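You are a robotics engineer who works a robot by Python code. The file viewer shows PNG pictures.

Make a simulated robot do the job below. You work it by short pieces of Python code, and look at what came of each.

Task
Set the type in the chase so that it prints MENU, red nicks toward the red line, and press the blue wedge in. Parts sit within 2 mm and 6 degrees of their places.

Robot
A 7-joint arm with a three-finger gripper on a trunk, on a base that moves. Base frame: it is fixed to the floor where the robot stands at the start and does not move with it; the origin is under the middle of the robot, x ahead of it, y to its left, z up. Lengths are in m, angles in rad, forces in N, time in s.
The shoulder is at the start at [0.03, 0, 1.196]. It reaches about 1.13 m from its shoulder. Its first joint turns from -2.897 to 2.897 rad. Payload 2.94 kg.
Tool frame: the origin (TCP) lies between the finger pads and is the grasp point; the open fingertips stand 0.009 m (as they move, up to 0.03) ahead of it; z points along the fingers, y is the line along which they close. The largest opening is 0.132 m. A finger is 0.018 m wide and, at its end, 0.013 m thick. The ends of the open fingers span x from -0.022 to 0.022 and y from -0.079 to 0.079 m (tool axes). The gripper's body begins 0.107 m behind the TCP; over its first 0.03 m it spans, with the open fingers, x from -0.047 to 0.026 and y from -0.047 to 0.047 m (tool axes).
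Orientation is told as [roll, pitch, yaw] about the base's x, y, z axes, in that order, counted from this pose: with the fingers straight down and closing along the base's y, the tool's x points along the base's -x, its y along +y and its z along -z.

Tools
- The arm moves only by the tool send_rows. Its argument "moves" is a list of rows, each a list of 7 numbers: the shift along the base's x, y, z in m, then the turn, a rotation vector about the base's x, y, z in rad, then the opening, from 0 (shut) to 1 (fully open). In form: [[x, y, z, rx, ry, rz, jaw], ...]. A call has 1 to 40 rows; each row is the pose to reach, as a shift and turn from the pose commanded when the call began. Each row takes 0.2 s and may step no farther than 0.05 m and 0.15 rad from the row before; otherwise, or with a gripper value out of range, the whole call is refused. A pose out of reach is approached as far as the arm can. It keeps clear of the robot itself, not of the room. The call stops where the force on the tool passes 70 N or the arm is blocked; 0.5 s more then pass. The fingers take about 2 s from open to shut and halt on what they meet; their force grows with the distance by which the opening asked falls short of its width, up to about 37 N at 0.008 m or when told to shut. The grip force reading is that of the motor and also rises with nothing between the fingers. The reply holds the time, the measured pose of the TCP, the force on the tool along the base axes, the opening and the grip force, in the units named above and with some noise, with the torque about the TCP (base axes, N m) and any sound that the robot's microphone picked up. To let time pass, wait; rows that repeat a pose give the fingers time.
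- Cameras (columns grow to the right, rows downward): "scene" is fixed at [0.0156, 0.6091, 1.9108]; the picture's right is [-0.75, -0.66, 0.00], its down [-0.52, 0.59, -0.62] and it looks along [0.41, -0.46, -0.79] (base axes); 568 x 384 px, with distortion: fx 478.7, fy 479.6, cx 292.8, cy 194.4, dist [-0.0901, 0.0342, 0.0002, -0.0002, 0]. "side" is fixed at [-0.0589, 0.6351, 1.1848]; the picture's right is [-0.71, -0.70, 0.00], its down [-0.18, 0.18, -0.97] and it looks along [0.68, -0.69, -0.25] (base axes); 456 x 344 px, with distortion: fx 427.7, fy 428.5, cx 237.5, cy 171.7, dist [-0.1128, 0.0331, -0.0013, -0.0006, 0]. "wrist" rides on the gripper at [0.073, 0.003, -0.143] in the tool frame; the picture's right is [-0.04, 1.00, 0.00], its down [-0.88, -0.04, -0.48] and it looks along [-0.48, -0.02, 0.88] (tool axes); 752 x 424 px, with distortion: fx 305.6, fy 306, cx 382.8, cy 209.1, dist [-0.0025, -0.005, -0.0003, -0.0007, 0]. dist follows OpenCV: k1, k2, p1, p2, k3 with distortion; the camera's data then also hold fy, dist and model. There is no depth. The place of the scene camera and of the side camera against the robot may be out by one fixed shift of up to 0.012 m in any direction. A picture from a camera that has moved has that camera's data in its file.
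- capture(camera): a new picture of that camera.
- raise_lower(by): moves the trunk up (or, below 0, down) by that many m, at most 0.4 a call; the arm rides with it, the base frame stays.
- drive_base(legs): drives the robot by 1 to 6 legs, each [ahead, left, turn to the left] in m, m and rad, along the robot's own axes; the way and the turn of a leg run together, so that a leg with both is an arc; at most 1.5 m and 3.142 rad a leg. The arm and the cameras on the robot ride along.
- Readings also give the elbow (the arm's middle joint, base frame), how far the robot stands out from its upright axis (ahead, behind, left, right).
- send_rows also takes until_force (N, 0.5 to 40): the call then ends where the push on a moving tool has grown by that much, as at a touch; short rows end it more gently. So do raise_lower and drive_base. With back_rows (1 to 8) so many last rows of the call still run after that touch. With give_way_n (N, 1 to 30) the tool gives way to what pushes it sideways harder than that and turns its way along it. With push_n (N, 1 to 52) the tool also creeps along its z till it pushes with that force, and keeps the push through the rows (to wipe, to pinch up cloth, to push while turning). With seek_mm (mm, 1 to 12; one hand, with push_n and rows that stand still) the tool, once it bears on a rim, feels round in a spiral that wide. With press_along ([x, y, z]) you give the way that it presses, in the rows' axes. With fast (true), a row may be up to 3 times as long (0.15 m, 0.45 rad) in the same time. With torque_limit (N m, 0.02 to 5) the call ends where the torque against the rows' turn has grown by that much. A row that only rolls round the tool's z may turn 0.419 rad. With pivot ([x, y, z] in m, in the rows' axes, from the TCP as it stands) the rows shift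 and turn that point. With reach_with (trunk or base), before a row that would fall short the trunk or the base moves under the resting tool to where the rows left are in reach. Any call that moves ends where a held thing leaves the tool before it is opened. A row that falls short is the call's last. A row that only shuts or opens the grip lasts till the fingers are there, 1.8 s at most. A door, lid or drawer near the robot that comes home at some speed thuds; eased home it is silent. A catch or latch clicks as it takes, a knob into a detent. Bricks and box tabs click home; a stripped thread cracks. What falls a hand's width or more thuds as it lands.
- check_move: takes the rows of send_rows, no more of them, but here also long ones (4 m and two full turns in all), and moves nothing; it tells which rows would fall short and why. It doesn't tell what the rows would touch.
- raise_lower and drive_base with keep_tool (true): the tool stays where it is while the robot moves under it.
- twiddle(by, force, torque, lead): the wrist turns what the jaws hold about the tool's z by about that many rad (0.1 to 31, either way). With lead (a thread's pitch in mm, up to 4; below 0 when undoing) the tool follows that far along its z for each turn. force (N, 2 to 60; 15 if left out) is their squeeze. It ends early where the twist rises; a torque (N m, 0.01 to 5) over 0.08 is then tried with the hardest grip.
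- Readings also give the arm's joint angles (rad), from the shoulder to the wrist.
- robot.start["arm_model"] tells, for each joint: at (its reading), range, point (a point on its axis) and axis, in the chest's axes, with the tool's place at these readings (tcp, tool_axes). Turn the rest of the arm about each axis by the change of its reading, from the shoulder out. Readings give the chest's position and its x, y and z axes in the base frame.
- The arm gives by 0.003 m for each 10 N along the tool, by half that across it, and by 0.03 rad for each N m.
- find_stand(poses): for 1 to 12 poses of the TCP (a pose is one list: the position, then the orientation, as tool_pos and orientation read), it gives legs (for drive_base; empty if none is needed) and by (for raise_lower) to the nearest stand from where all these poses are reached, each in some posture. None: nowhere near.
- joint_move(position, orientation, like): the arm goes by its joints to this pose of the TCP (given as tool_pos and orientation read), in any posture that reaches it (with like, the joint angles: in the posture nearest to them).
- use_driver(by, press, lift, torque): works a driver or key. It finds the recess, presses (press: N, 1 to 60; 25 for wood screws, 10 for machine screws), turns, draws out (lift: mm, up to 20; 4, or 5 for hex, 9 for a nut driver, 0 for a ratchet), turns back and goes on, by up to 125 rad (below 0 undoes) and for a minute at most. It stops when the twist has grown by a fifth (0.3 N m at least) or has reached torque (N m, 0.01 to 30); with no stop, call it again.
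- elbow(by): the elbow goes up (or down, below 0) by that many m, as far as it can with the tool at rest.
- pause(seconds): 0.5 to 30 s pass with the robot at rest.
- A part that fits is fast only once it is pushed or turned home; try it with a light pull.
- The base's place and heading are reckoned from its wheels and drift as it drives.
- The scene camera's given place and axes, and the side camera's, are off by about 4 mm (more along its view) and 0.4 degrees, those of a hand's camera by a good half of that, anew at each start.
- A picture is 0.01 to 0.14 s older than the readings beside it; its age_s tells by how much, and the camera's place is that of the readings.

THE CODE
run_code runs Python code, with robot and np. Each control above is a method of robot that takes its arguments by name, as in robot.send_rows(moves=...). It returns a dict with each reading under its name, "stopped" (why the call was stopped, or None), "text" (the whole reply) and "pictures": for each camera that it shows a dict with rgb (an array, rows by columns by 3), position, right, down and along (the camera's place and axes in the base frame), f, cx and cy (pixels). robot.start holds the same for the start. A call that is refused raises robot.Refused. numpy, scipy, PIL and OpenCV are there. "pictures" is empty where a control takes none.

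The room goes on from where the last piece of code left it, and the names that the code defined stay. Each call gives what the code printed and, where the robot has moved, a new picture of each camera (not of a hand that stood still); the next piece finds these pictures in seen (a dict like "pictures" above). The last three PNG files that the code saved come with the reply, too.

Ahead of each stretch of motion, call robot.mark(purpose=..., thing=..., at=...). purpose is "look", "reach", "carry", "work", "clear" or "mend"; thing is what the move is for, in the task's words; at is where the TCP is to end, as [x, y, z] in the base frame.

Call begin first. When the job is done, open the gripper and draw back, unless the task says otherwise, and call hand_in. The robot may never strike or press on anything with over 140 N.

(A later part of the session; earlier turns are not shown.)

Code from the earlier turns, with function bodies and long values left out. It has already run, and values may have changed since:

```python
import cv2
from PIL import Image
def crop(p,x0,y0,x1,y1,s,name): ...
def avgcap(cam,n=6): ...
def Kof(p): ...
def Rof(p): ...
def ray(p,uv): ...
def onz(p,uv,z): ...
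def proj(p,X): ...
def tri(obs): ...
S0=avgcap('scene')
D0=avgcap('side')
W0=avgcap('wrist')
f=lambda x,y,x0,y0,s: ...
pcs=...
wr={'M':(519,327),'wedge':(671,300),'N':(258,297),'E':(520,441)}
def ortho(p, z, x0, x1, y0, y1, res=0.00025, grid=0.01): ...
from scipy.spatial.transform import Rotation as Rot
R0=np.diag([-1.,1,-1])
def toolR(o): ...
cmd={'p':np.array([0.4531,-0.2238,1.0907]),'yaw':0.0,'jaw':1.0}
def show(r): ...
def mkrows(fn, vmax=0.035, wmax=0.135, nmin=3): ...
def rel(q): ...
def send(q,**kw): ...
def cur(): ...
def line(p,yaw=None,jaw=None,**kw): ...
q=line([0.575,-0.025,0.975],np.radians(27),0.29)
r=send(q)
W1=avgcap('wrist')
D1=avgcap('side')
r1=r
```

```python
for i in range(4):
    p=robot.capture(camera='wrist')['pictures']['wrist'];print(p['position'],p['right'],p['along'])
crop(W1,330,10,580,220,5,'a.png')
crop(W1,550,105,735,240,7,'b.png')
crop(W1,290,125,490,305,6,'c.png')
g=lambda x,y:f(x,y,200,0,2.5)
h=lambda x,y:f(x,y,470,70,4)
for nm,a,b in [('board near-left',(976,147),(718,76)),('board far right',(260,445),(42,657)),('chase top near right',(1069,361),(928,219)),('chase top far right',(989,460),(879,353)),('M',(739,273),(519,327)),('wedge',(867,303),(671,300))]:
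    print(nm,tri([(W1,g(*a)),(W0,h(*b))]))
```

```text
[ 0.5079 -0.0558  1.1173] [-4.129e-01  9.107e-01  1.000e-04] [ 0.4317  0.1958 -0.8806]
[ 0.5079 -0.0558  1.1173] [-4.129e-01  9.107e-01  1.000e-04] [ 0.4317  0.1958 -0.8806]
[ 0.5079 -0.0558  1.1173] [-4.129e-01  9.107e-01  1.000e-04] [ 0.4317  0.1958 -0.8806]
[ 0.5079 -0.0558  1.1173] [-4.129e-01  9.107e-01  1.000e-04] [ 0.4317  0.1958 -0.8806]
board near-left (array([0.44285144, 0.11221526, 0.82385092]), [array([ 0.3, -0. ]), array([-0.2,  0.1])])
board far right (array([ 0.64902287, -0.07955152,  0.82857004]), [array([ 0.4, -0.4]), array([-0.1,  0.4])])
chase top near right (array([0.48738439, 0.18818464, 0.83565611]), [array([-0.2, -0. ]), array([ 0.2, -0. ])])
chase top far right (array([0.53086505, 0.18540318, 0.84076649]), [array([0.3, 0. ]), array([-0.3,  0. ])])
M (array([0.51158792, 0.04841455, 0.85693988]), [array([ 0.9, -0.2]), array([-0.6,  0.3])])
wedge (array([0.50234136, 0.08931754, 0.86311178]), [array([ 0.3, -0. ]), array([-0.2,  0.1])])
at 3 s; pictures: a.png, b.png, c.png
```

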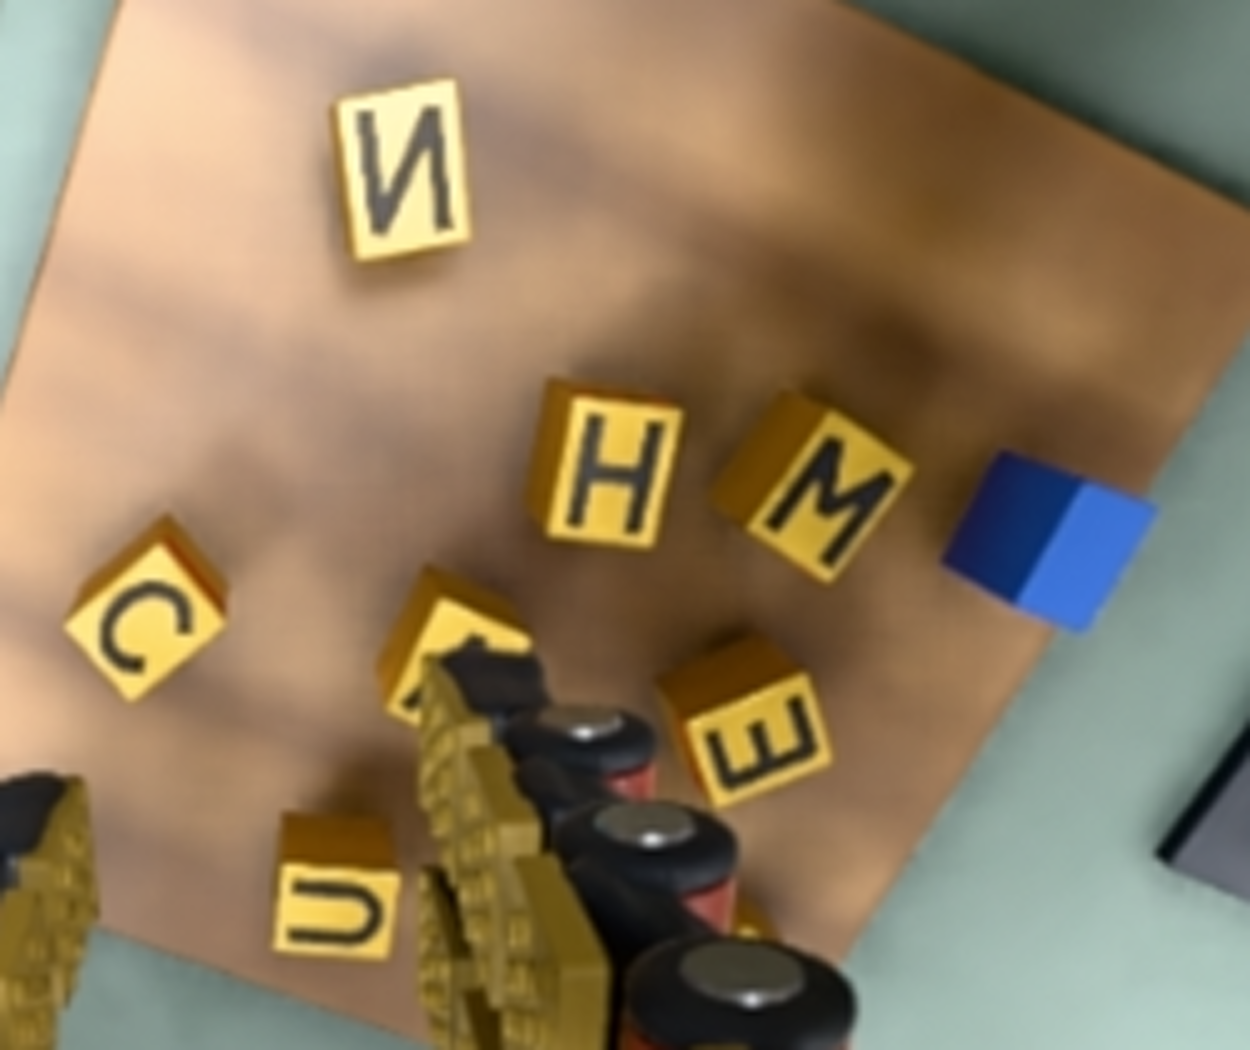

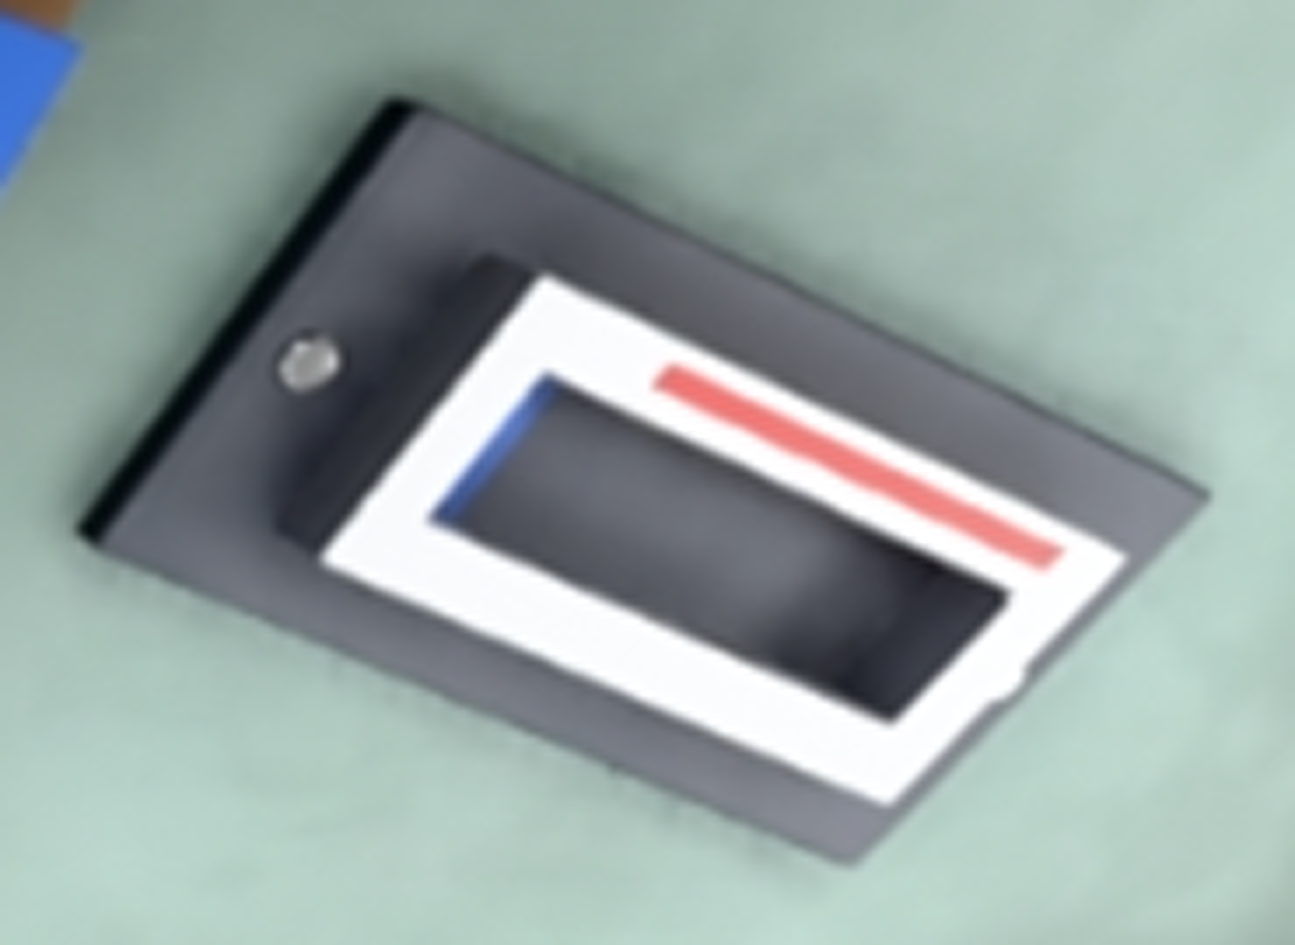

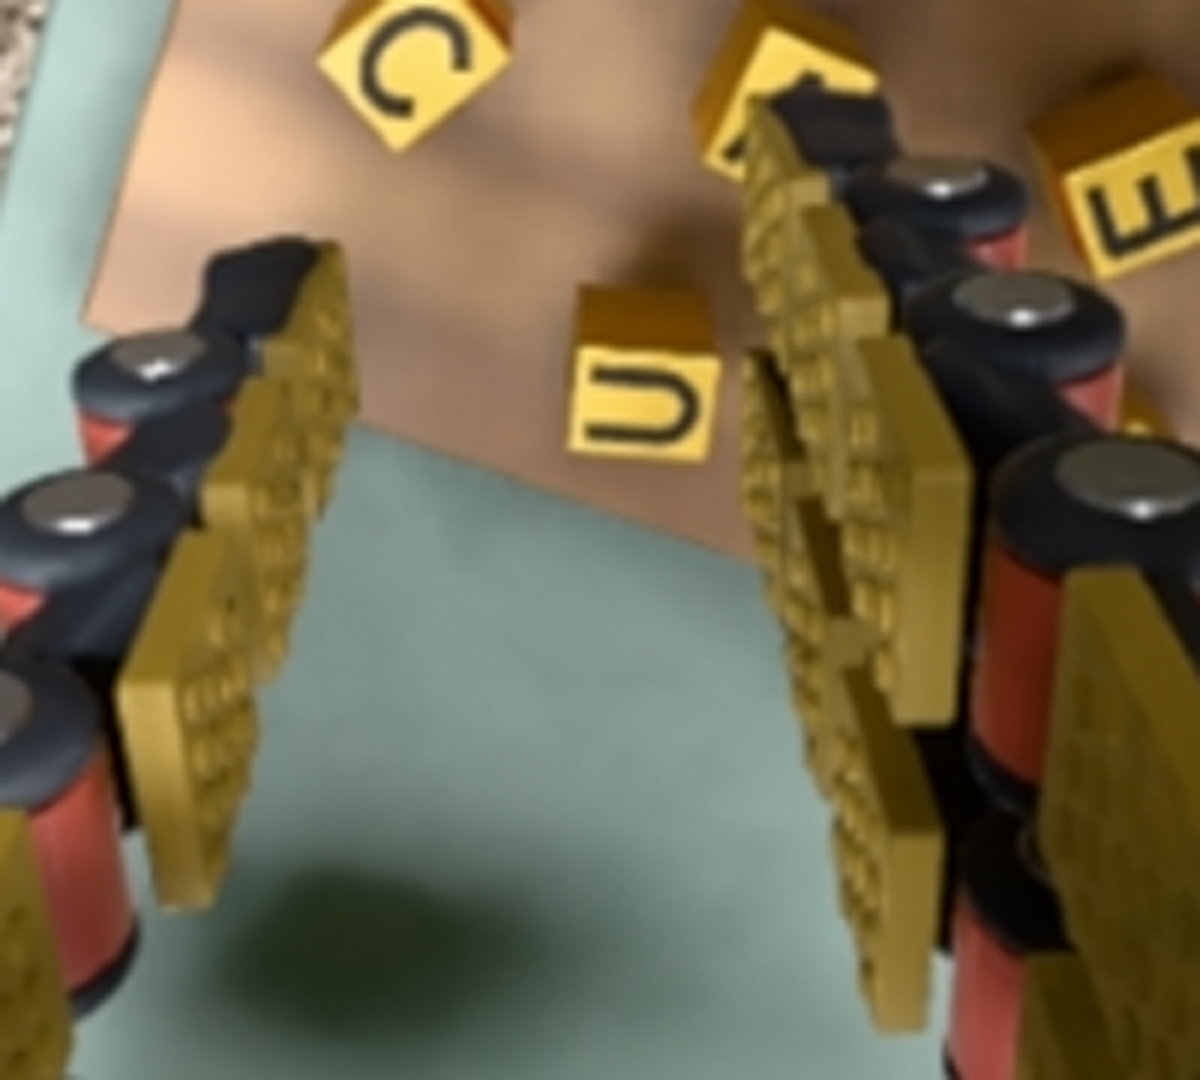

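```python
from scipy.ndimage import map_coordinates, gaussian_filter1d
from scipy.optimize import least_squares
np.set_printoptions(precision=4,suppress=True,linewidth=150)
def chan(p,mode):
    a=p['rgb'].astype(float)
    return {'g':a[...,1],'l':a.mean(2),'b':a[...,2],'r':a[...,0],'y':a@[0.3,0.59,0.11]}[mode]
def edgepts(I,a,b,sign,half=2.5,t0=0.15,t1=0.85):
    a=np.array(a,float);b=np.array(b,float);L=np.linalg.norm(b-a);d=(b-a)/L;n=np.array([d[1],-d[0]])
    out=[]
    s=np.arange(-half,half+.01,0.1)
    for t in np.linspace(t0,t1,max(5,int(L*(t1-t0)))):
        c=a+(b-a)*t;pts=c+np.outer(s,n)
        v=map_coordinates(I,[pts[:,1],pts[:,0]],order=3,mode='nearest',prefilter=False)
        gq=np.gradient(v)
        gq=np.abs(gq) if sign==0 else gq*sign
        i=np.argmax(gq)
        if i<2 or i>len(s)-3: continue
        w=np.clip(gq-0.6*gq[i],0,None);w[np.abs(s-s[i])>1.3]=0
        if w.sum()<=0: continue
        out.append(c+n*(w@s/w.sum()))
    return np.array(out)
def fitline(pts):
    pts=np.array(pts);keep=np.ones(len(pts),bool)
    for it in range(4):
        c=pts[keep].mean(0);u,s,vt=np.linalg.svd(pts[keep]-c);n=vt[1]
        e=np.abs((pts-c)@n);keep=e<max(0.2,2.5*np.median(e))
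    return np.r_[n,-n@c]
def quad(p,cs,mode='y',bright=1,half=2.0):
    I=chan(p,mode);cs=np.array(cs,float)
    for it in range(2):
        ctr=cs.mean(0);ls=[]
        for i in range(4):
            a,b=cs[i],cs[(i+1)%4];d=b-a;n=np.array([d[1],-d[0]]);o=np.sign(n@((a+b)/2-ctr))
            ls.append(fitline(edgepts(I,a,b,-o*bright,half)))
        cs=np.array([(lambda x:x[:2]/x[2])(np.cross(ls[i-1],ls[i])) for i in range(4)])
    return cs
def rect(p,cs,z):
    X=np.array([onz(p,c,z) for c in cs])[:,:2]
    e=[X[(i+1)%4]-X[i] for i in range(4)]
    return X.mean(0),np.array([np.linalg.norm(a) for a in e]),np.round([np.degrees(np.arctan2(a[1],a[0]))%180 for a in e],1)
F=lambda l,x0,y0,s:[f(x,y,x0,y0,s) for x,y in l]
Q1={}
for k,l in {'N':[(336,100),(456,80),(470,240),(357,261)],'H':[(573,396),(683,408),(654,549),(547,540)],'M':[(832,409),(914,468),(830,584),(747,528)],'E':[(683,718),(808,673),(832,762),(717,806)],'U':[(278,861),(401,872),(388,960),(273,952)],'C':[(157,542),(226,622),(132,701),(66,627)]}.items():
    Q1[k]=quad(W1,F(l,330,10,5));print(k,*rect(W1,Q1[k],0.856))
Q1['wedge']=quad(W1,F([(1083,483),(1159,510),(1083,633),(1014,602)],330,10,5),'b');print(rect(W1,Q1['wedge'],0.864))
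Q1['out']=quad(W1,F([(543,274),(1128,557),(888,805),(320,558)],550,105,7));print(rect(W1,Q1['out'],0.838))
Q1['in']=quad(W1,F([(547,371),(1013,596),(892,724),(428,520)],550,105,7),bright=-1);print(rect(W1,Q1['in'],0.838))
def intool(p,r):
    Rt=toolR(r['orientation']);q=dict(p)
    q['position']=Rt.T@(p['position']-np.array(r['tool_pos']))
    for k in ['right','down','along']: q[k]=Rt.T@p[k]
    return q
T1=intool(W1,r1);T0=intool(W0,robot.start)
for T in (T0,T1): print(T['position'],T['right'],T['down'],T['along'])
def onplane(p,uv,ax,v):
    o,d=ray(p,uv);return o+d*(v-o[ax])/d[ax]
print('single tip +x',onplane(T1,f(343,243,290,125,6),0,0.009),'-x',onplane(T1,f(358,410,290,125,6),0,-0.009))
print('pair tip +x',onplane(T1,f(750,97,290,125,6),0,0.022),onplane(T1,f(745,265,290,125,6),0,0.004),onplane(T1,f(748,350,290,125,6),0,-0.004),onplane(T1,f(745,505,290,125,6),0,-0.022))
```

```text
N [ 0.4989 -0.0369] [0.0176 0.0215 0.0174 0.0215] [124.5  33.2 124.3  33.9]
H [0.5236 0.014 ] [0.0177 0.0219 0.0179 0.0218] [108.1  17.8 108.   17.3]
M [0.5122 0.0488] [0.0183 0.0218 0.0185 0.0217] [ 83.5 174.5  83.2 174. ]
E [0.5526 0.0611] [0.0222 0.0184 0.0221 0.0182] [139.2  49.4 138.7  49.8]
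U [0.6139 0.0067] [0.022  0.0178 0.0219 0.0183] [108.9  18.9 110.3  19.4]
C [ 0.5784 -0.0467] [0.0176 0.022  0.0175 0.0221] [ 63.5 153.3  63.6 153.4]
(array([0.5027, 0.089 ]), array([0.0141, 0.0209, 0.0146, 0.0224]), array([ 95.5,   6.9, 101.2,   5.7]))
(array([0.5072, 0.2416]), array([0.1097, 0.045 , 0.1095, 0.0449]), array([92.6,  2.2, 92.6,  2.5]))
(array([0.5073, 0.2412]), array([0.0889, 0.0231, 0.0885, 0.0236]), array([92.4,  1.8, 92.7,  2.7]))
[ 0.073   0.004  -0.1417] [-0.0446  0.9991  0.0027] [-0.8786 -0.0379 -0.476 ] [-0.4754 -0.0237  0.8794]
[ 0.0751  0.0021 -0.1411] [-0.0443  0.9989  0.0017] [-0.8778 -0.0381 -0.4775] [-0.4771 -0.0227  0.8787]
single tip +x [ 0.009  -0.0237  0.0401] -x [-0.009  -0.0236  0.0374]
pair tip +x [0.022  0.0188 0.0422] [0.004  0.0184 0.042 ] [-0.004   0.0184  0.0379] [-0.022   0.018   0.0366]
at 3 s; pictures: none, as the robot has not moved
```

```python
Rm=Rof({'right':(T0['right']+T1['right'])/2,'down':(T0['down']+T1['down'])/2,'along':(T0['along']+T1['along'])/2})
tm=np.array([0.073,0.003,-0.143])
def toolcam(p,Rm_=None,tm_=None):
    q=dict(p);R=Rm if Rm_ is None else Rm_
    q['position']=tm if tm_ is None else tm_;q['right'],q['down'],q['along']=R;return q
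def toolpose(p):
    Rt=Rof(p).T@Rm;return p['position']-Rt@tm,Rt
def eul(Rt): return Rot.from_matrix(Rt@R0).as_euler('xyz')
for w in (W0,W1): print(toolpose(w)[0],eul(toolpose(w)[1]))
def overlay(p,polys,x0,y0,x1,y1,s,name,gain=1.0,col=(255,0,255)):
    im=cv2.resize(p['rgb'][y0:y1,x0:x1],None,fx=s,fy=s,interpolation=cv2.INTER_CUBIC)
    im=np.clip(255*(im/255.)**(1/gain),0,255).astype(np.uint8)
    for X in polys:
        uv=(proj(p,X)-[x0,y0]+.5)*s-.5
        cv2.polylines(im,[np.round(uv*16).astype(np.int32)],len(uv)>2,col,1,cv2.LINE_AA,4)
    if name: Image.fromarray(im).save(name)
    return im
def tips(gap,z):
    return [[[a,y,z],[b,y,z],[b,y,z-0.018],[a,y,z-0.018]] for a,b,y in [(-.009,.009,-gap/2),(.004,.022,gap/2),(-.022,-.004,gap/2)]]
a=overlay(toolcam(W0),tips(0.132,0.009),205,135,275,255,8,None,1.4)
b=overlay(toolcam(W0),tips(0.132,0.009),490,135,560,255,8,None,1.4)
Image.fromarray(np.hstack([a,b])).save('a.png')
overlay(toolcam(W1),tips(0.039,0.028),315,130,445,225,9,'b.png',1.4)
t,Rt=toolpose(W1)
overlay(D1,[np.array(x)@Rt.T+t for x in tips(0.039,0.028)]+[[onz(W1,c,0.856) for c in Q1[k]] for k in 'NUCEMH'],185,140,295,250,9,'c.png',1.3);
```

```text
[ 0.453  -0.2229  1.0893] [0.0005 0.0029 0.0009]
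[ 0.5738 -0.0253  0.9741] [0.0025 0.0031 0.4701]
at 3 s; pictures: a.png, b.png, c.png
```

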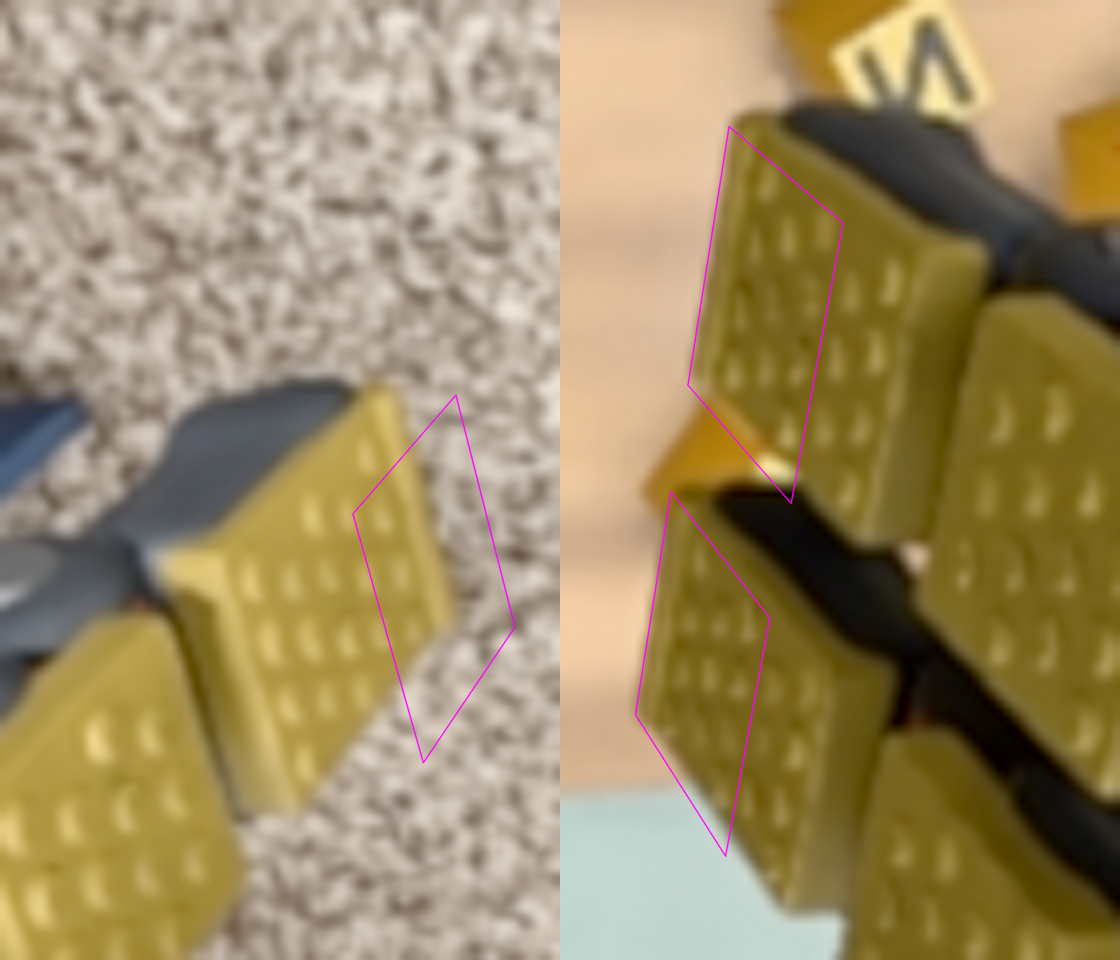

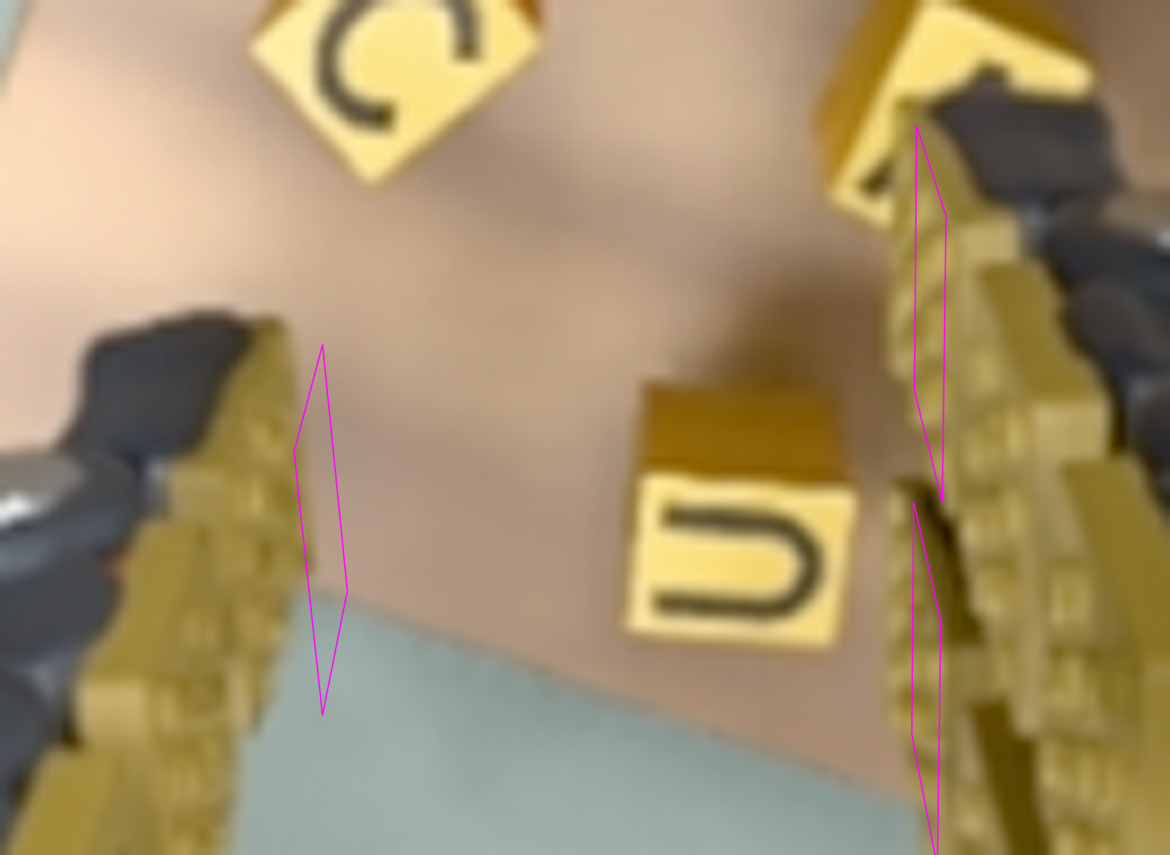

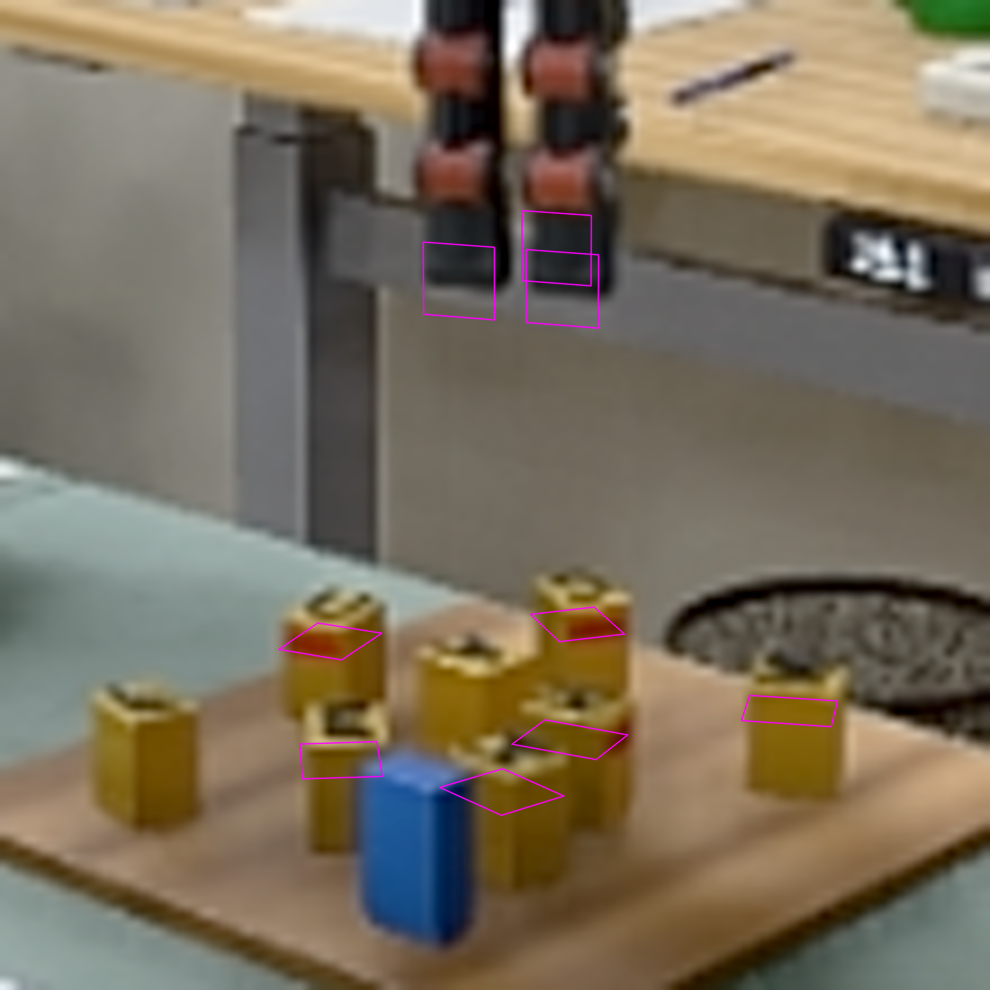

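```python
tc=np.array([0.072,0.005,-0.143]);Rc=Rm.copy()
def fix(p):
    t,Rt=toolpose(p);q=dict(p);q['position']=t+Rt@tc
    q['right'],q['down'],q['along']=Rc@Rt.T;return q
def rectX(c,z,ang,L=0.022,W=0.018):
    u=np.array([np.cos(ang),np.sin(ang),0]);v=np.array([-u[1],u[0],0]);c=np.array([c[0],c[1],z])
    return np.array([c+u*L/2*a+v*W/2*b for a,b in [(1,1),(-1,1),(-1,-1),(1,-1)]])
robot.mark(purpose='reach',thing='type U',at=[0.614,0.009,0.876])
r=send(line([0.6148,0.009,0.899],np.radians(19.3),0.29));r2=r
W2=avgcap('wrist');D2=avgcap('side')
t,Rt=toolpose(W2);print(t,eul(Rt))
overlay(fix(W2),[np.array(x)@Rt.T+t for x in tips(0.039,0.030)]+[[onz(fix(W1),c,0.856) for c in Q1[k]] for k in 'NUCEMH'],240,0,580,260,4,'a.png');
crop(D2,165,170,315,270,7,'b.png')
```

```text
{'stopped': None, 'clock': 4.5, 'tool_pos': [0.6133, 0.0087, 0.8984], 'orientation': [0.003, 0.001, 0.341], 'force': [0.3, -0.8, 0.4], 'torque': [-0.03, -0.01, -0.01], 'finger_gap': 0.039, 'grip_force': 0.0}
   joint angles: [-0.016, 0.429, 0.517, 1.606, 0.002, 0.576, -0.328]
   joints allow a turn about the tool's z of: [3.316, -2.618]
   trunk travel left (down, up): [-0.259, 0.281]
   robot x, y, heading: [0.0047, -0.0013, 0.002]
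[0.6125 0.0113 0.8972] [0.0031 0.0036 0.3411]
at 5 s; pictures: scene, wrist, side, a.png, b.png
```

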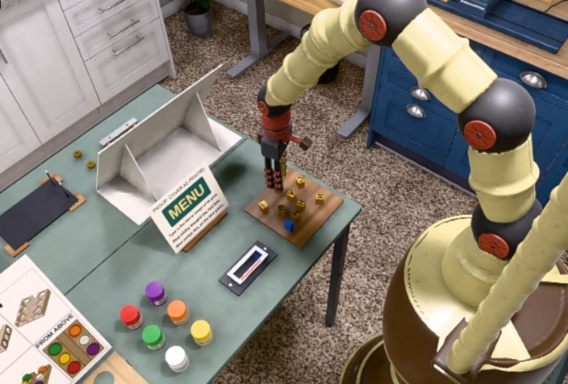

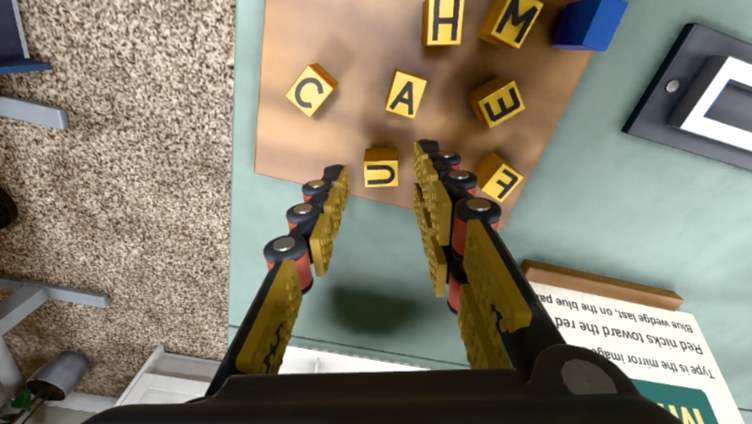

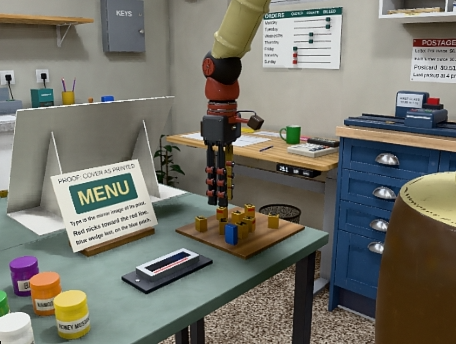

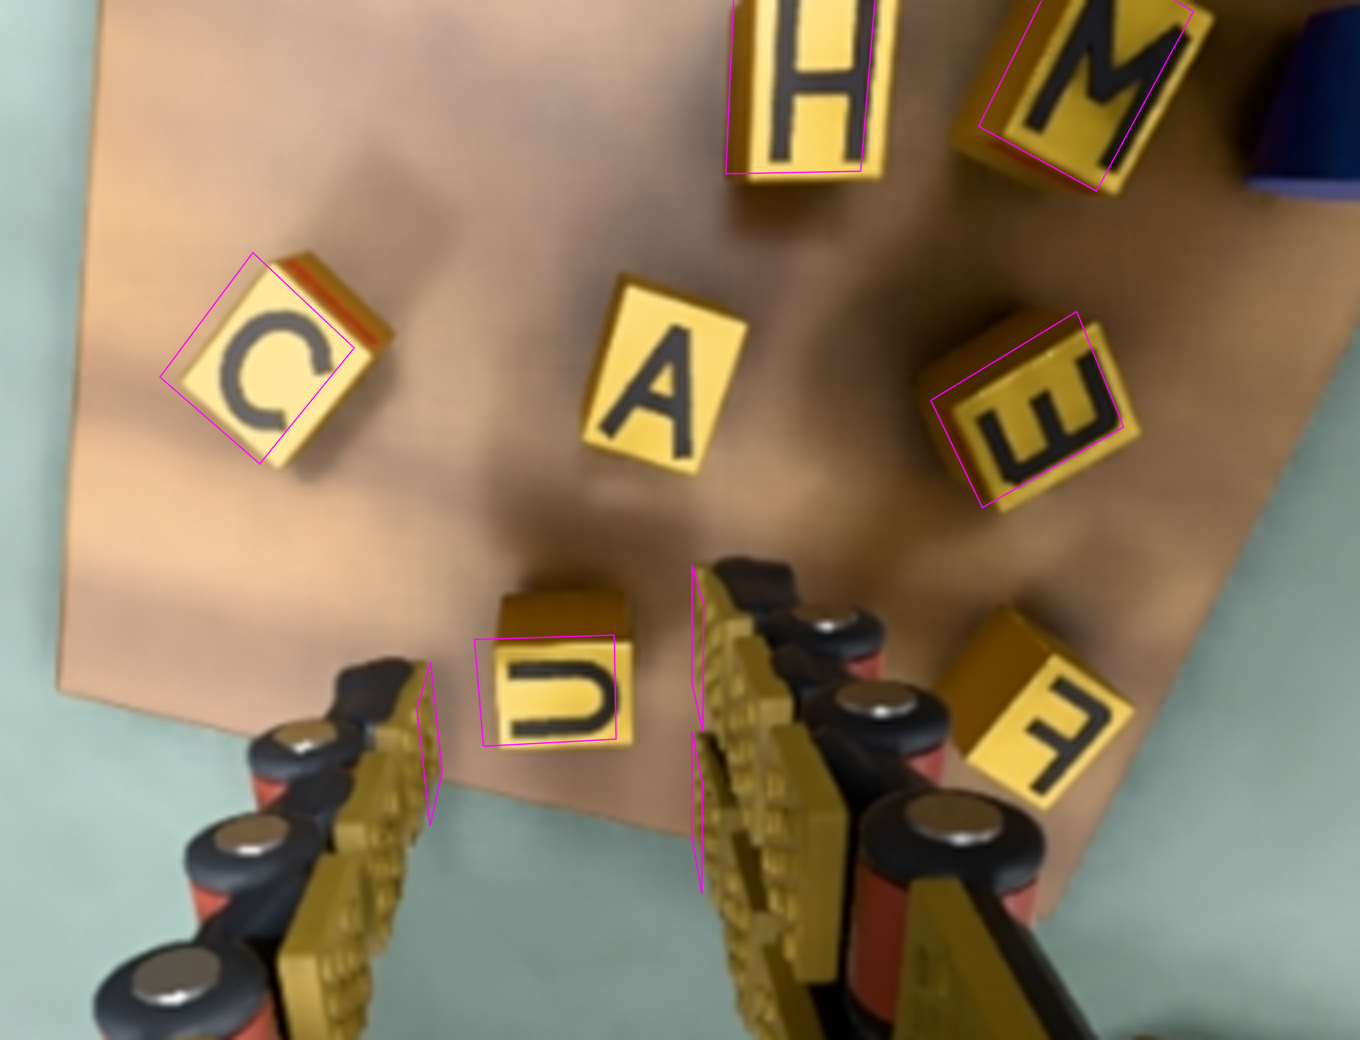

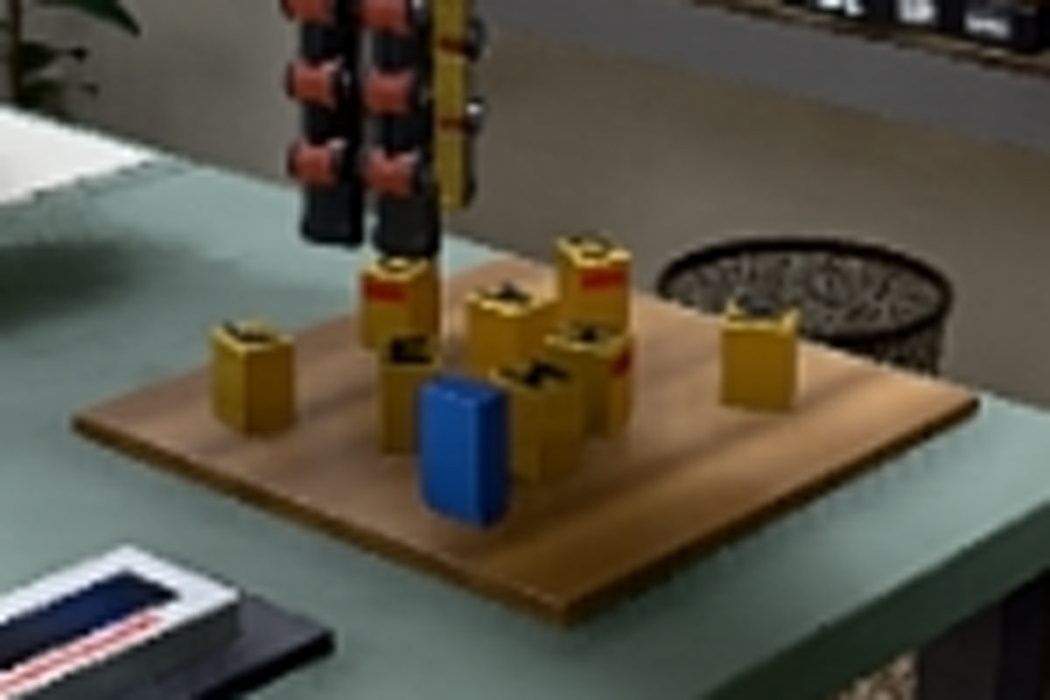

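```python
print(seen['wrist']['position'],W2['position'])
# ---- map + bundle adjustment
par={'zt':0.856,'L':0.022,'W':0.018,'bt':0.0,'bc':0.0,'zc':0.838,'Li':0.0887,'Wi':0.023,'Lo':0.1097,'Wo':0.045,'zw':0.865,'Lw':0.0215,'Ww':0.0145,
     'mx':0.072,'my':0.005,'mz':-0.143,'ma':0.,'mb':0.,'mc':0.,'ox':0.,'oy':0.,'oz':0.}
for k,(x,y,a) in {'N':(0.4989,-0.0347,33.9),'H':(0.5236,0.016,17.8),'M':(0.5122,0.051,-6.3),'E':(0.5526,0.0633,-40.7),'U':(0.6139,0.009,109.3),'C':(0.5784,-0.0445,153.4),'wedge':(0.5027,0.091,6.3),'ch':(0.5073,0.2435,92.5)}.items():
    par[k+'x'],par[k+'y'],par[k+'a']=x,y,np.radians(a)
def model(k,P):
    if k=='in': return rectX((P['chx'],P['chy']),P['zc'],P['cha'],P['Li'],P['Wi'])
    if k=='out': return rectX((P['chx'],P['chy']),P['zc'],P['cha'],P['Lo'],P['Wo'])
    if k=='wedge': return rectX((P[k+'x'],P[k+'y']),P['zw'],P[k+'a'],P['Lw'],P['Ww'])
    return rectX((P[k+'x'],P[k+'y']),P['zt'],P[k+'a'],P['L'],P['W'])
views={}
def addview(n,w,r,cp=None):
    t,Rt=toolpose(w)
    v={'p':w,'t':(t+np.array(r['tool_pos']))/2,'R':Rot.from_matrix([Rt,toolR(r['orientation'])]).mean().as_matrix(),'cmd':None if cp is None else np.array(cp),'e':[]}
    views[n]=v
    for i in range(6): par[f'{n}_{i}']=0.
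def vpose(n,P=None):
    P=P or par;v=views[n];d=np.array([P[f'{n}_{i}'] for i in range(6)])
    return v['t']+d[:3],Rot.from_rotvec(d[3:]).as_matrix()@v['R']
def mount(P=None):
    P=P or par;return np.array([P['mx'],P['my'],P['mz']]),Rm@Rot.from_rotvec([P['ma'],P['mb'],P['mc']]).as_matrix()
def vcam(n,P=None):
    t,Rt=vpose(n,P);m,R=mount(P);q=dict(views[n]['p']);q['position']=t+Rt@m;q['right'],q['down'],q['along']=R@Rt.T;return q
def tcam(w): m,R=mount();return toolcam(w,R,m)
def und(p,uv): return cv2.undistortPoints(np.array(uv,float)[:,None],Kof(p),np.array(p['dist'],float))[:,0]*p['f']
def measure(n,objs,half=2.0,mask=None):
    # objs: name -> edges (list of index or (index,t0,t1)) or None for all
    v=views[n];c=vcam(n);v['e']=[]
    for k,es in objs.items():
        I=chan(c,'b' if k=='wedge' else 'y');cs=proj(c,model(k,par));ctr=cs.mean(0)
        for e in (range(4) if es is None else es):
            i,t0,t1=(e,0.15,0.85) if np.isscalar(e) else e
            a,b=cs[i],cs[(i+1)%4];d=b-a;nn=np.array([d[1],-d[0]]);o=np.sign(nn@((a+b)/2-ctr))
            pts=edgepts(I,a,b,o if k=='in' else -o,half,t0,t1)
            if len(pts)==0: continue
            pts=pts[(pts[:,0]>3)&(pts[:,0]<748)&(pts[:,1]>3)&(pts[:,1]<420)]
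            if len(pts)<5: continue
            l=fitline(pts);er=pts@l[:2]+l[2];ok=np.abs(er)<0.5
            if ok.mean()<0.7: continue
            pp=(pts-np.outer(er,l[:2]))[ok];pp=pp[[0,-1]]
            v['e'].append((k,i,o,und(c,pp),pp))
def coarse(n,objs,rng=0.005):
    c=vcam(n);I=chan(c,'y');best=None
    A=[];B=[]
    for k,es in objs.items():
        X=model(k,par);ctr=X.mean(0)
        for e in (range(4) if es is None else es):
            i,t0,t1=(e,0.15,0.85) if np.isscalar(e) else e
            a,b=X[i],X[(i+1)%4];nn=(a+b)/2-ctr;nn=nn/np.linalg.norm(nn)*0.0008*(-1 if k=='in' else 1)
            for t in np.linspace(t0,t1,8): A.append(a+(b-a)*t-nn);B.append(a+(b-a)*t+nn)
    A=np.array(A);B=np.array(B)
    for dx in np.arange(-rng,rng,0.0004):
        for dy in np.arange(-rng,rng,0.0004):
            s=(map_coordinates(I,proj(c,A-[dx,dy,0]).T[::-1],order=1,mode='nearest')-map_coordinates(I,proj(c,B-[dx,dy,0]).T[::-1],order=1,mode='nearest')).sum()
            if best is None or s>best[0]: best=(s,dx,dy)
    par[f'{n}_0']+=best[1];par[f'{n}_1']+=best[2]
prior={'mx':(0.072,0.001),'my':(0.005,0.001),'mz':(-0.143,0.002),'ma':(0,0.003),'mb':(0,0.003),'mc':(0,0.003),'bt':(0,0.2),'bc':(0,0.3),'ox':(0,0.001),'oy':(0,0.001),'oz':(0,0.001)}
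def vres(n,P,M):
    v=views[n];t,Rt=vpose(n,P);m,R=mount(P);o=t+Rt@m;Rw=R@Rt.T;out=[]
    d=np.array([P[f'{n}_{i}'] for i in range(6)]);out+=list(d[:3]/0.0008)+list(d[3:]/0.0015)
    if v['cmd'] is not None: out+=list((t-v['cmd']-[P['ox'],P['oy'],P['oz']])/0.0008)
    C={}
    for k,i,s,pp,_ in v['e']:
        if k not in M: M[k]=model(k,P)
        if k not in C: c=(M[k]-o)@Rw.T;C[k]=c[:,:2]/c[:,2:]*v['p']['f']
        a,b=C[k][i],C[k][(i+1)%4];dd=b-a;nn=np.array([dd[1],-dd[0]])/np.hypot(*dd)*s
        bias=P['bc'] if k=='out' else -P['bc'] if k=='in' else P['bt']
        out+=list(((pp-a)@nn-bias)/0.25)
    return out
def BA(only=None):
    keys=list(par) if only is None else [f'{only}_{i}' for i in range(6)]
    x0=np.array([par[k] for k in keys])
    def fun(x):
        P=dict(par);P.update(zip(keys,x));M={};out=[]
        for n in (views if only is None else [only]): out+=vres(n,P,M)
        out+=[(P[k]-a)/s for k,(a,s) in prior.items()]
        return np.r_[out,(x-x0)*0.01]
    s=least_squares(fun,x0,loss='soft_l1',f_scale=1.5,x_scale='jac',max_nfev=40)
    par.update(zip(keys,s.x));print('rms',np.sqrt(np.mean(s.fun**2)).round(2),len(s.fun))
    return dict(zip(keys,np.sqrt(np.diag(np.linalg.pinv(s.jac.T@s.jac)))))
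def report(sd=None):
    print({k:(round(float(v),4),round(float(sd[k]),4)) if sd else round(float(v),4) for k,v in par.items() if '_' not in k})
    for n in views:
        t,Rt=vpose(n);print(n,t,eul(Rt),'read',t-views[n]['t'],'cmd',None if views[n]['cmd'] is None else t-views[n]['cmd'],len(views[n]['e']))
def draw(n,x0,y0,x1,y1,s,name,extra=[],gain=1.0):
    c=vcam(n);im=overlay(c,[model(k,par) for k in {e[0] for e in views[n]['e']}]+extra,x0,y0,x1,y1,s,None,gain)
    for e in views[n]['e']:
        for q in e[4]: cv2.circle(im,tuple(int(round(z)) for z in (q-[x0,y0]+.5)*s-.5),2,(0,255,255),-1)
    Image.fromarray(im).save(name)
addview('v0',W0,robot.start,[0.4531,-0.2238,1.0907]);addview('v1',W1,r1,[0.575,-0.025,0.975]);addview('v2',W2,r2,cmd['p'])
O={'v0':{'M':None,'wedge':None,'in':None,'out':None},'v1':dict.fromkeys(['N','H','M','E','U','C','wedge','in','out']),'v2':dict.fromkeys(['H','M','E','U','C','in','out'])}
for n in O: coarse(n,O[n]);measure(n,O[n],2.5)
BA()
for n in O: measure(n,O[n],1.8)
sd=BA();report(sd)
draw('v0',480,90,752,220,4,'a.png');draw('v1',330,10,752,250,3,'b.png');draw('v2',270,0,752,220,3,'c.png')
```

```text
[ 0.5433 -0.0105  1.0405] [ 0.5433 -0.0105  1.0405]
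rms 0.61 242
rms 0.61 244
{'zt': (0.8556, 0.0024), 'L': (0.0212, 0.0002), 'W': (0.0172, 0.0002), 'bt': (0.4719, 0.1184), 'bc': (0.338, 0.1374), 'zc': (0.8398, 0.0027), 'Li': (0.0893, 0.0007), 'Wi': (0.0239, 0.0003), 'Lo': (0.1081, 0.0008), 'Wo': (0.044, 0.0004), 'zw': (0.8678, 0.0025), 'Lw': (0.0209, 0.0004), 'Ww': (0.0137, 0.0003), 'mx': (0.0723, 0.001), 'my': (0.005, 0.001), 'mz': (-0.143, 0.002), 'ma': (-0.0012, 0.0022), 'mb': (0.0008, 0.0023), 'mc': (0.0008, 0.0025), 'ox': (-0.0005, 0.0006), 'oy': (0.0005, 0.0006), 'oz': (-0.0004, 0.0006), 'Nx': (0.4996, 0.0012), 'Ny': (-0.0341, 0.0011), 'Na': (0.5926, 0.0114), 'Hx': (0.5244, 0.0012), 'Hy': (0.0171, 0.0011), 'Ha': (0.3145, 0.0071), 'Mx': (0.513, 0.0012), 'My': (0.052, 0.0012), 'Ma': (-0.106, 0.0076), 'Ex': (0.5535, 0.0012), 'Ey': (0.0645, 0.0012), 'Ea': (-0.7142, 0.008), 'Ux': (0.6152, 0.0014), 'Uy': (0.0099, 0.0012), 'Ua': (1.9106, 0.0083), 'Cx': (0.5796, 0.0013), 'Cy': (-0.0438, 0.0012), 'Ca': (2.6779, 0.0072), 'wedgex': (0.5035, 0.0012), 'wedgey': (0.0902, 0.0013), 'wedgea': (0.1062, 0.0134), 'chx': (0.5079, 0.0013), 'chy': (0.2431, 0.0021), 'cha': (1.6163, 0.0033)}
v0 [ 0.4528 -0.2231  1.0904] [0.0019 0.0022 0.0008] read [-0.0002  0.0002  0.0004] cmd [-0.0003  0.0007 -0.0003] 13
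v1 [ 0.5746 -0.0245  0.9751] [0.0025 0.0037 0.4699] read [0.0001 0.     0.0001] cmd [-0.0004  0.0005  0.0001] 36
v2 [0.6133 0.0094 0.8976] [0.0011 0.0022 0.3415] read [ 0.0005 -0.0006 -0.0002] cmd [-0.0015  0.0004 -0.0014] 22
at 5 s; pictures: a.png, b.png, c.png
```

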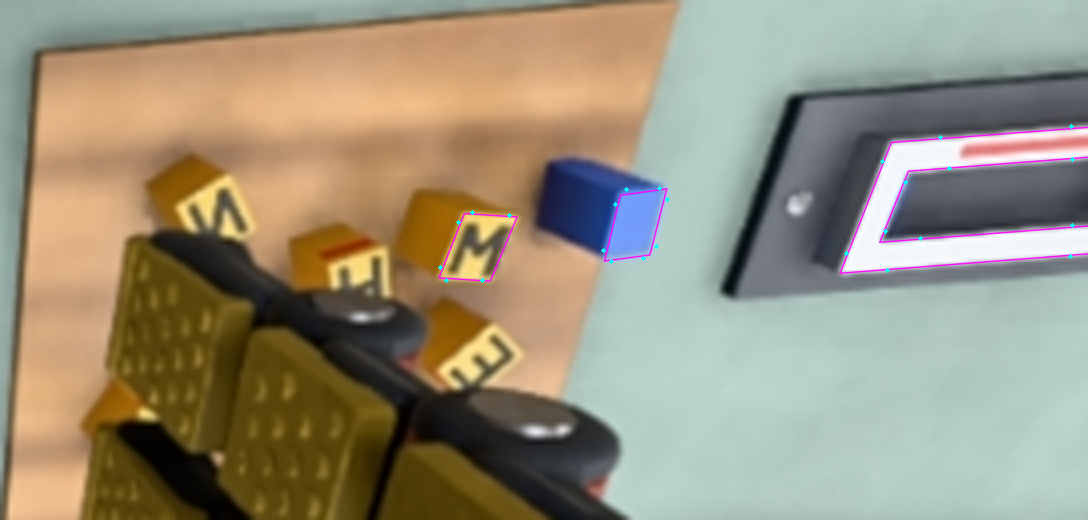

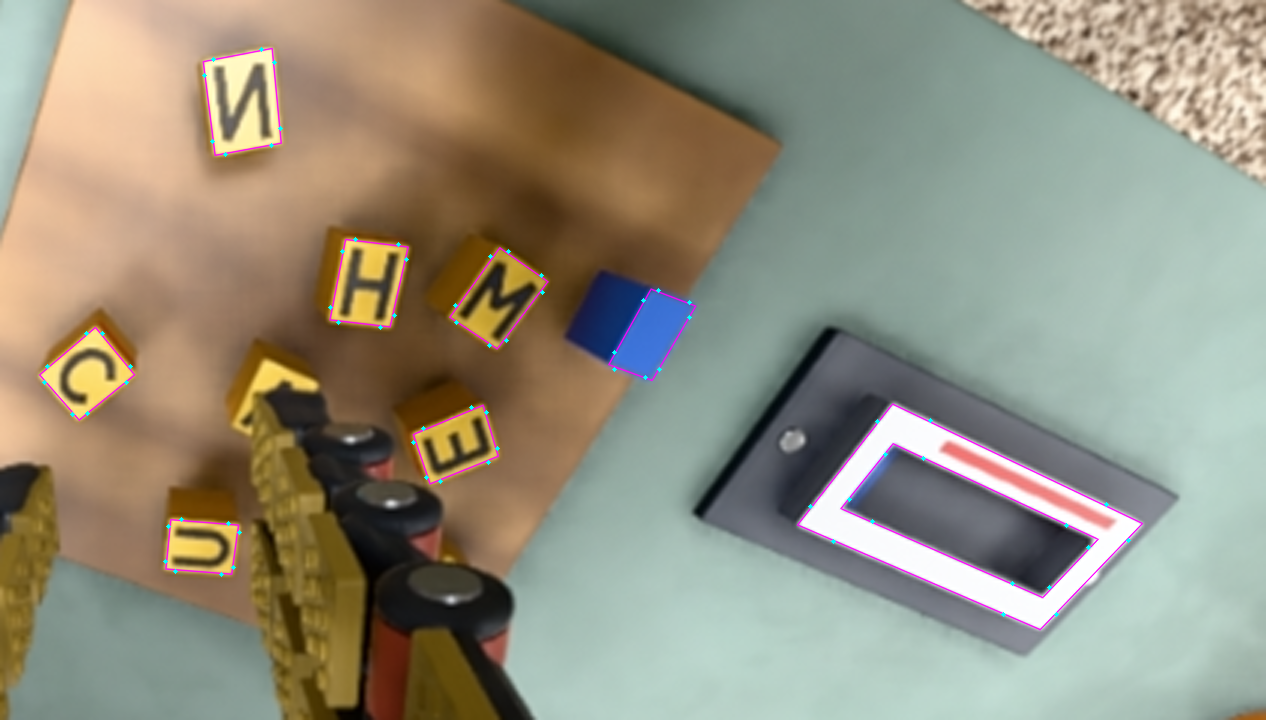

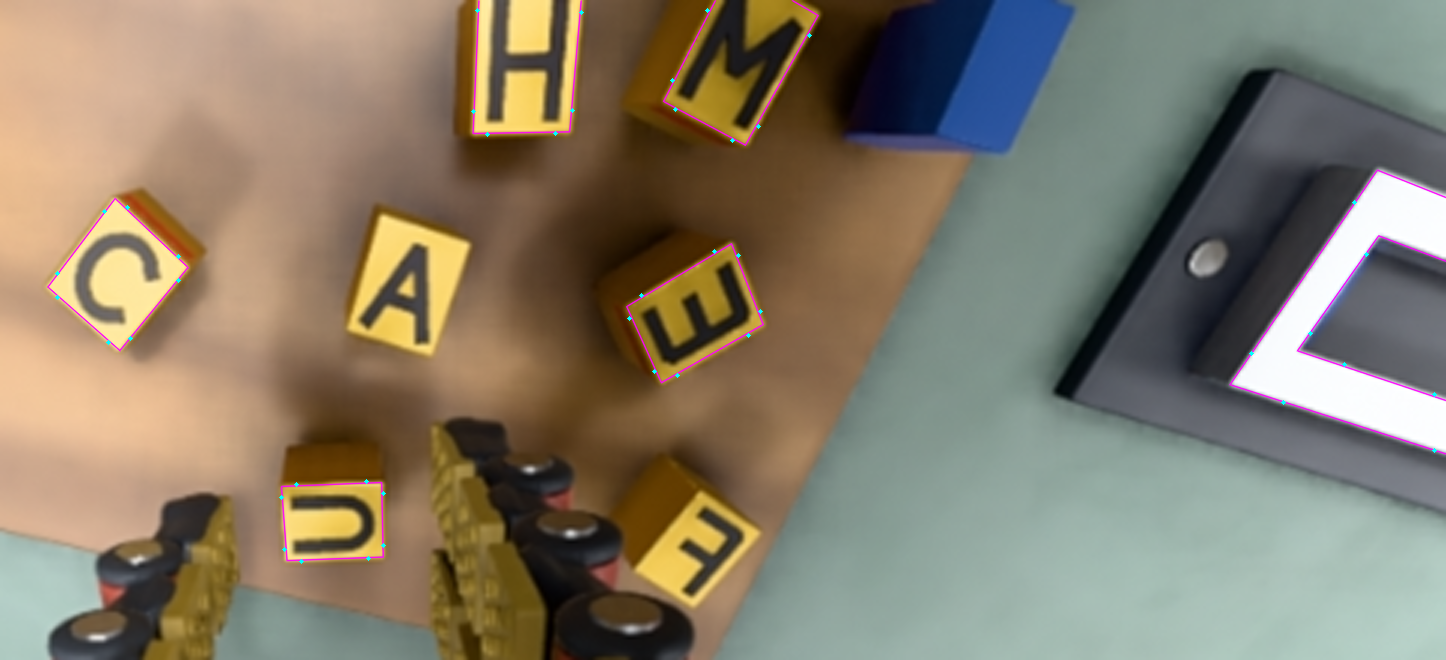

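```python
t,Rt=vpose('v2')
goal=np.array([par['Ux'],par['Uy'],par['zt']+0.020])
robot.mark(purpose='reach',thing='type U',at=goal.tolist())
q=line(cmd['p']+goal-t,vmax=0.012)
q=np.vstack([q,np.r_[q[-1,:4],0.135]])
r=send(q);r3=r
W3=avgcap('wrist');D3=avgcap('side')
addview('v3',W3,r3,cmd['p']);O['v3']=dict.fromkeys(['H','M','E','C','in','out'])
coarse('v3',O['v3']);measure('v3',O['v3'],2.5);BA('v3');measure('v3',O['v3'],1.8);sd=BA();report()
draw('v3',310,110,470,250,7,'a.png',[model('U',par)],1.3)
crop(D3,185,170,265,250,10,'b.png')
```

```text
{'stopped': None, 'clock': 7.1, 'tool_pos': [0.615, 0.0092, 0.8762], 'orientation': [0.002, 0.004, 0.334], 'force': [-0.5, 0.3, 0.2], 'torque': [-0.01, -0.04, 0.02], 'finger_gap': 0.022, 'grip_force': 17.7}
   joint angles: [-0.014, 0.464, 0.527, 1.587, 0.0, 0.55, -0.319]
   joints allow a turn about the tool's z of: [3.316, -2.618]
   trunk travel left (down, up): [-0.259, 0.281]
   robot x, y, heading: [0.0047, -0.0013, 0.002]
rms 0.73 60
rms 0.61 293
{'zt': 0.8553, 'L': 0.0214, 'W': 0.0173, 'bt': 0.4203, 'bc': 0.3504, 'zc': 0.8392, 'Li': 0.0893, 'Wi': 0.024, 'Lo': 0.1081, 'Wo': 0.0441, 'zw': 0.8674, 'Lw': 0.021, 'Ww': 0.0138, 'mx': 0.0722, 'my': 0.0051, 'mz': -0.143, 'ma': -0.0023, 'mb': 0.0007, 'mc': 0.0015, 'ox': -0.0009, 'oy': 0.0003, 'oz': -0.0003, 'Nx': 0.4995, 'Ny': -0.0342, 'Na': 0.593, 'Hx': 0.5243, 'Hy': 0.0171, 'Ha': 0.3147, 'Mx': 0.5128, 'My': 0.0521, 'Ma': -0.106, 'Ex': 0.5534, 'Ey': 0.0646, 'Ea': -0.7143, 'Ux': 0.6153, 'Uy': 0.01, 'Ua': 1.9119, 'Cx': 0.5796, 'Cy': -0.0439, 'Ca': 2.6773, 'wedgex': 0.5033, 'wedgey': 0.0903, 'wedgea': 0.1072, 'chx': 0.5076, 'chy': 0.2434, 'cha': 1.617}
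v0 [ 0.4527 -0.2231  1.0905] [0.0024 0.0021 0.0009] read [-0.0004  0.0003  0.0005] cmd [-0.0004  0.0007 -0.0002] 13
v1 [ 0.5744 -0.0243  0.9753] [0.0025 0.0038 0.4701] read [-0.0001  0.0002  0.0003] cmd [-0.0006  0.0007  0.0003] 36
v2 [0.6132 0.0096 0.8976] [0.0011 0.0023 0.3418] read [ 0.0003 -0.0004 -0.0002] cmd [-0.0016  0.0006 -0.0014] 22
v3 [0.6151 0.0085 0.8766] [0.0015 0.0054 0.3337] read [ 0.0008 -0.0002 -0.0003] cmd [-0.0016 -0.0009 -0.0004] 17
at 7 s; pictures: scene, wrist, side, a.png, b.png
```

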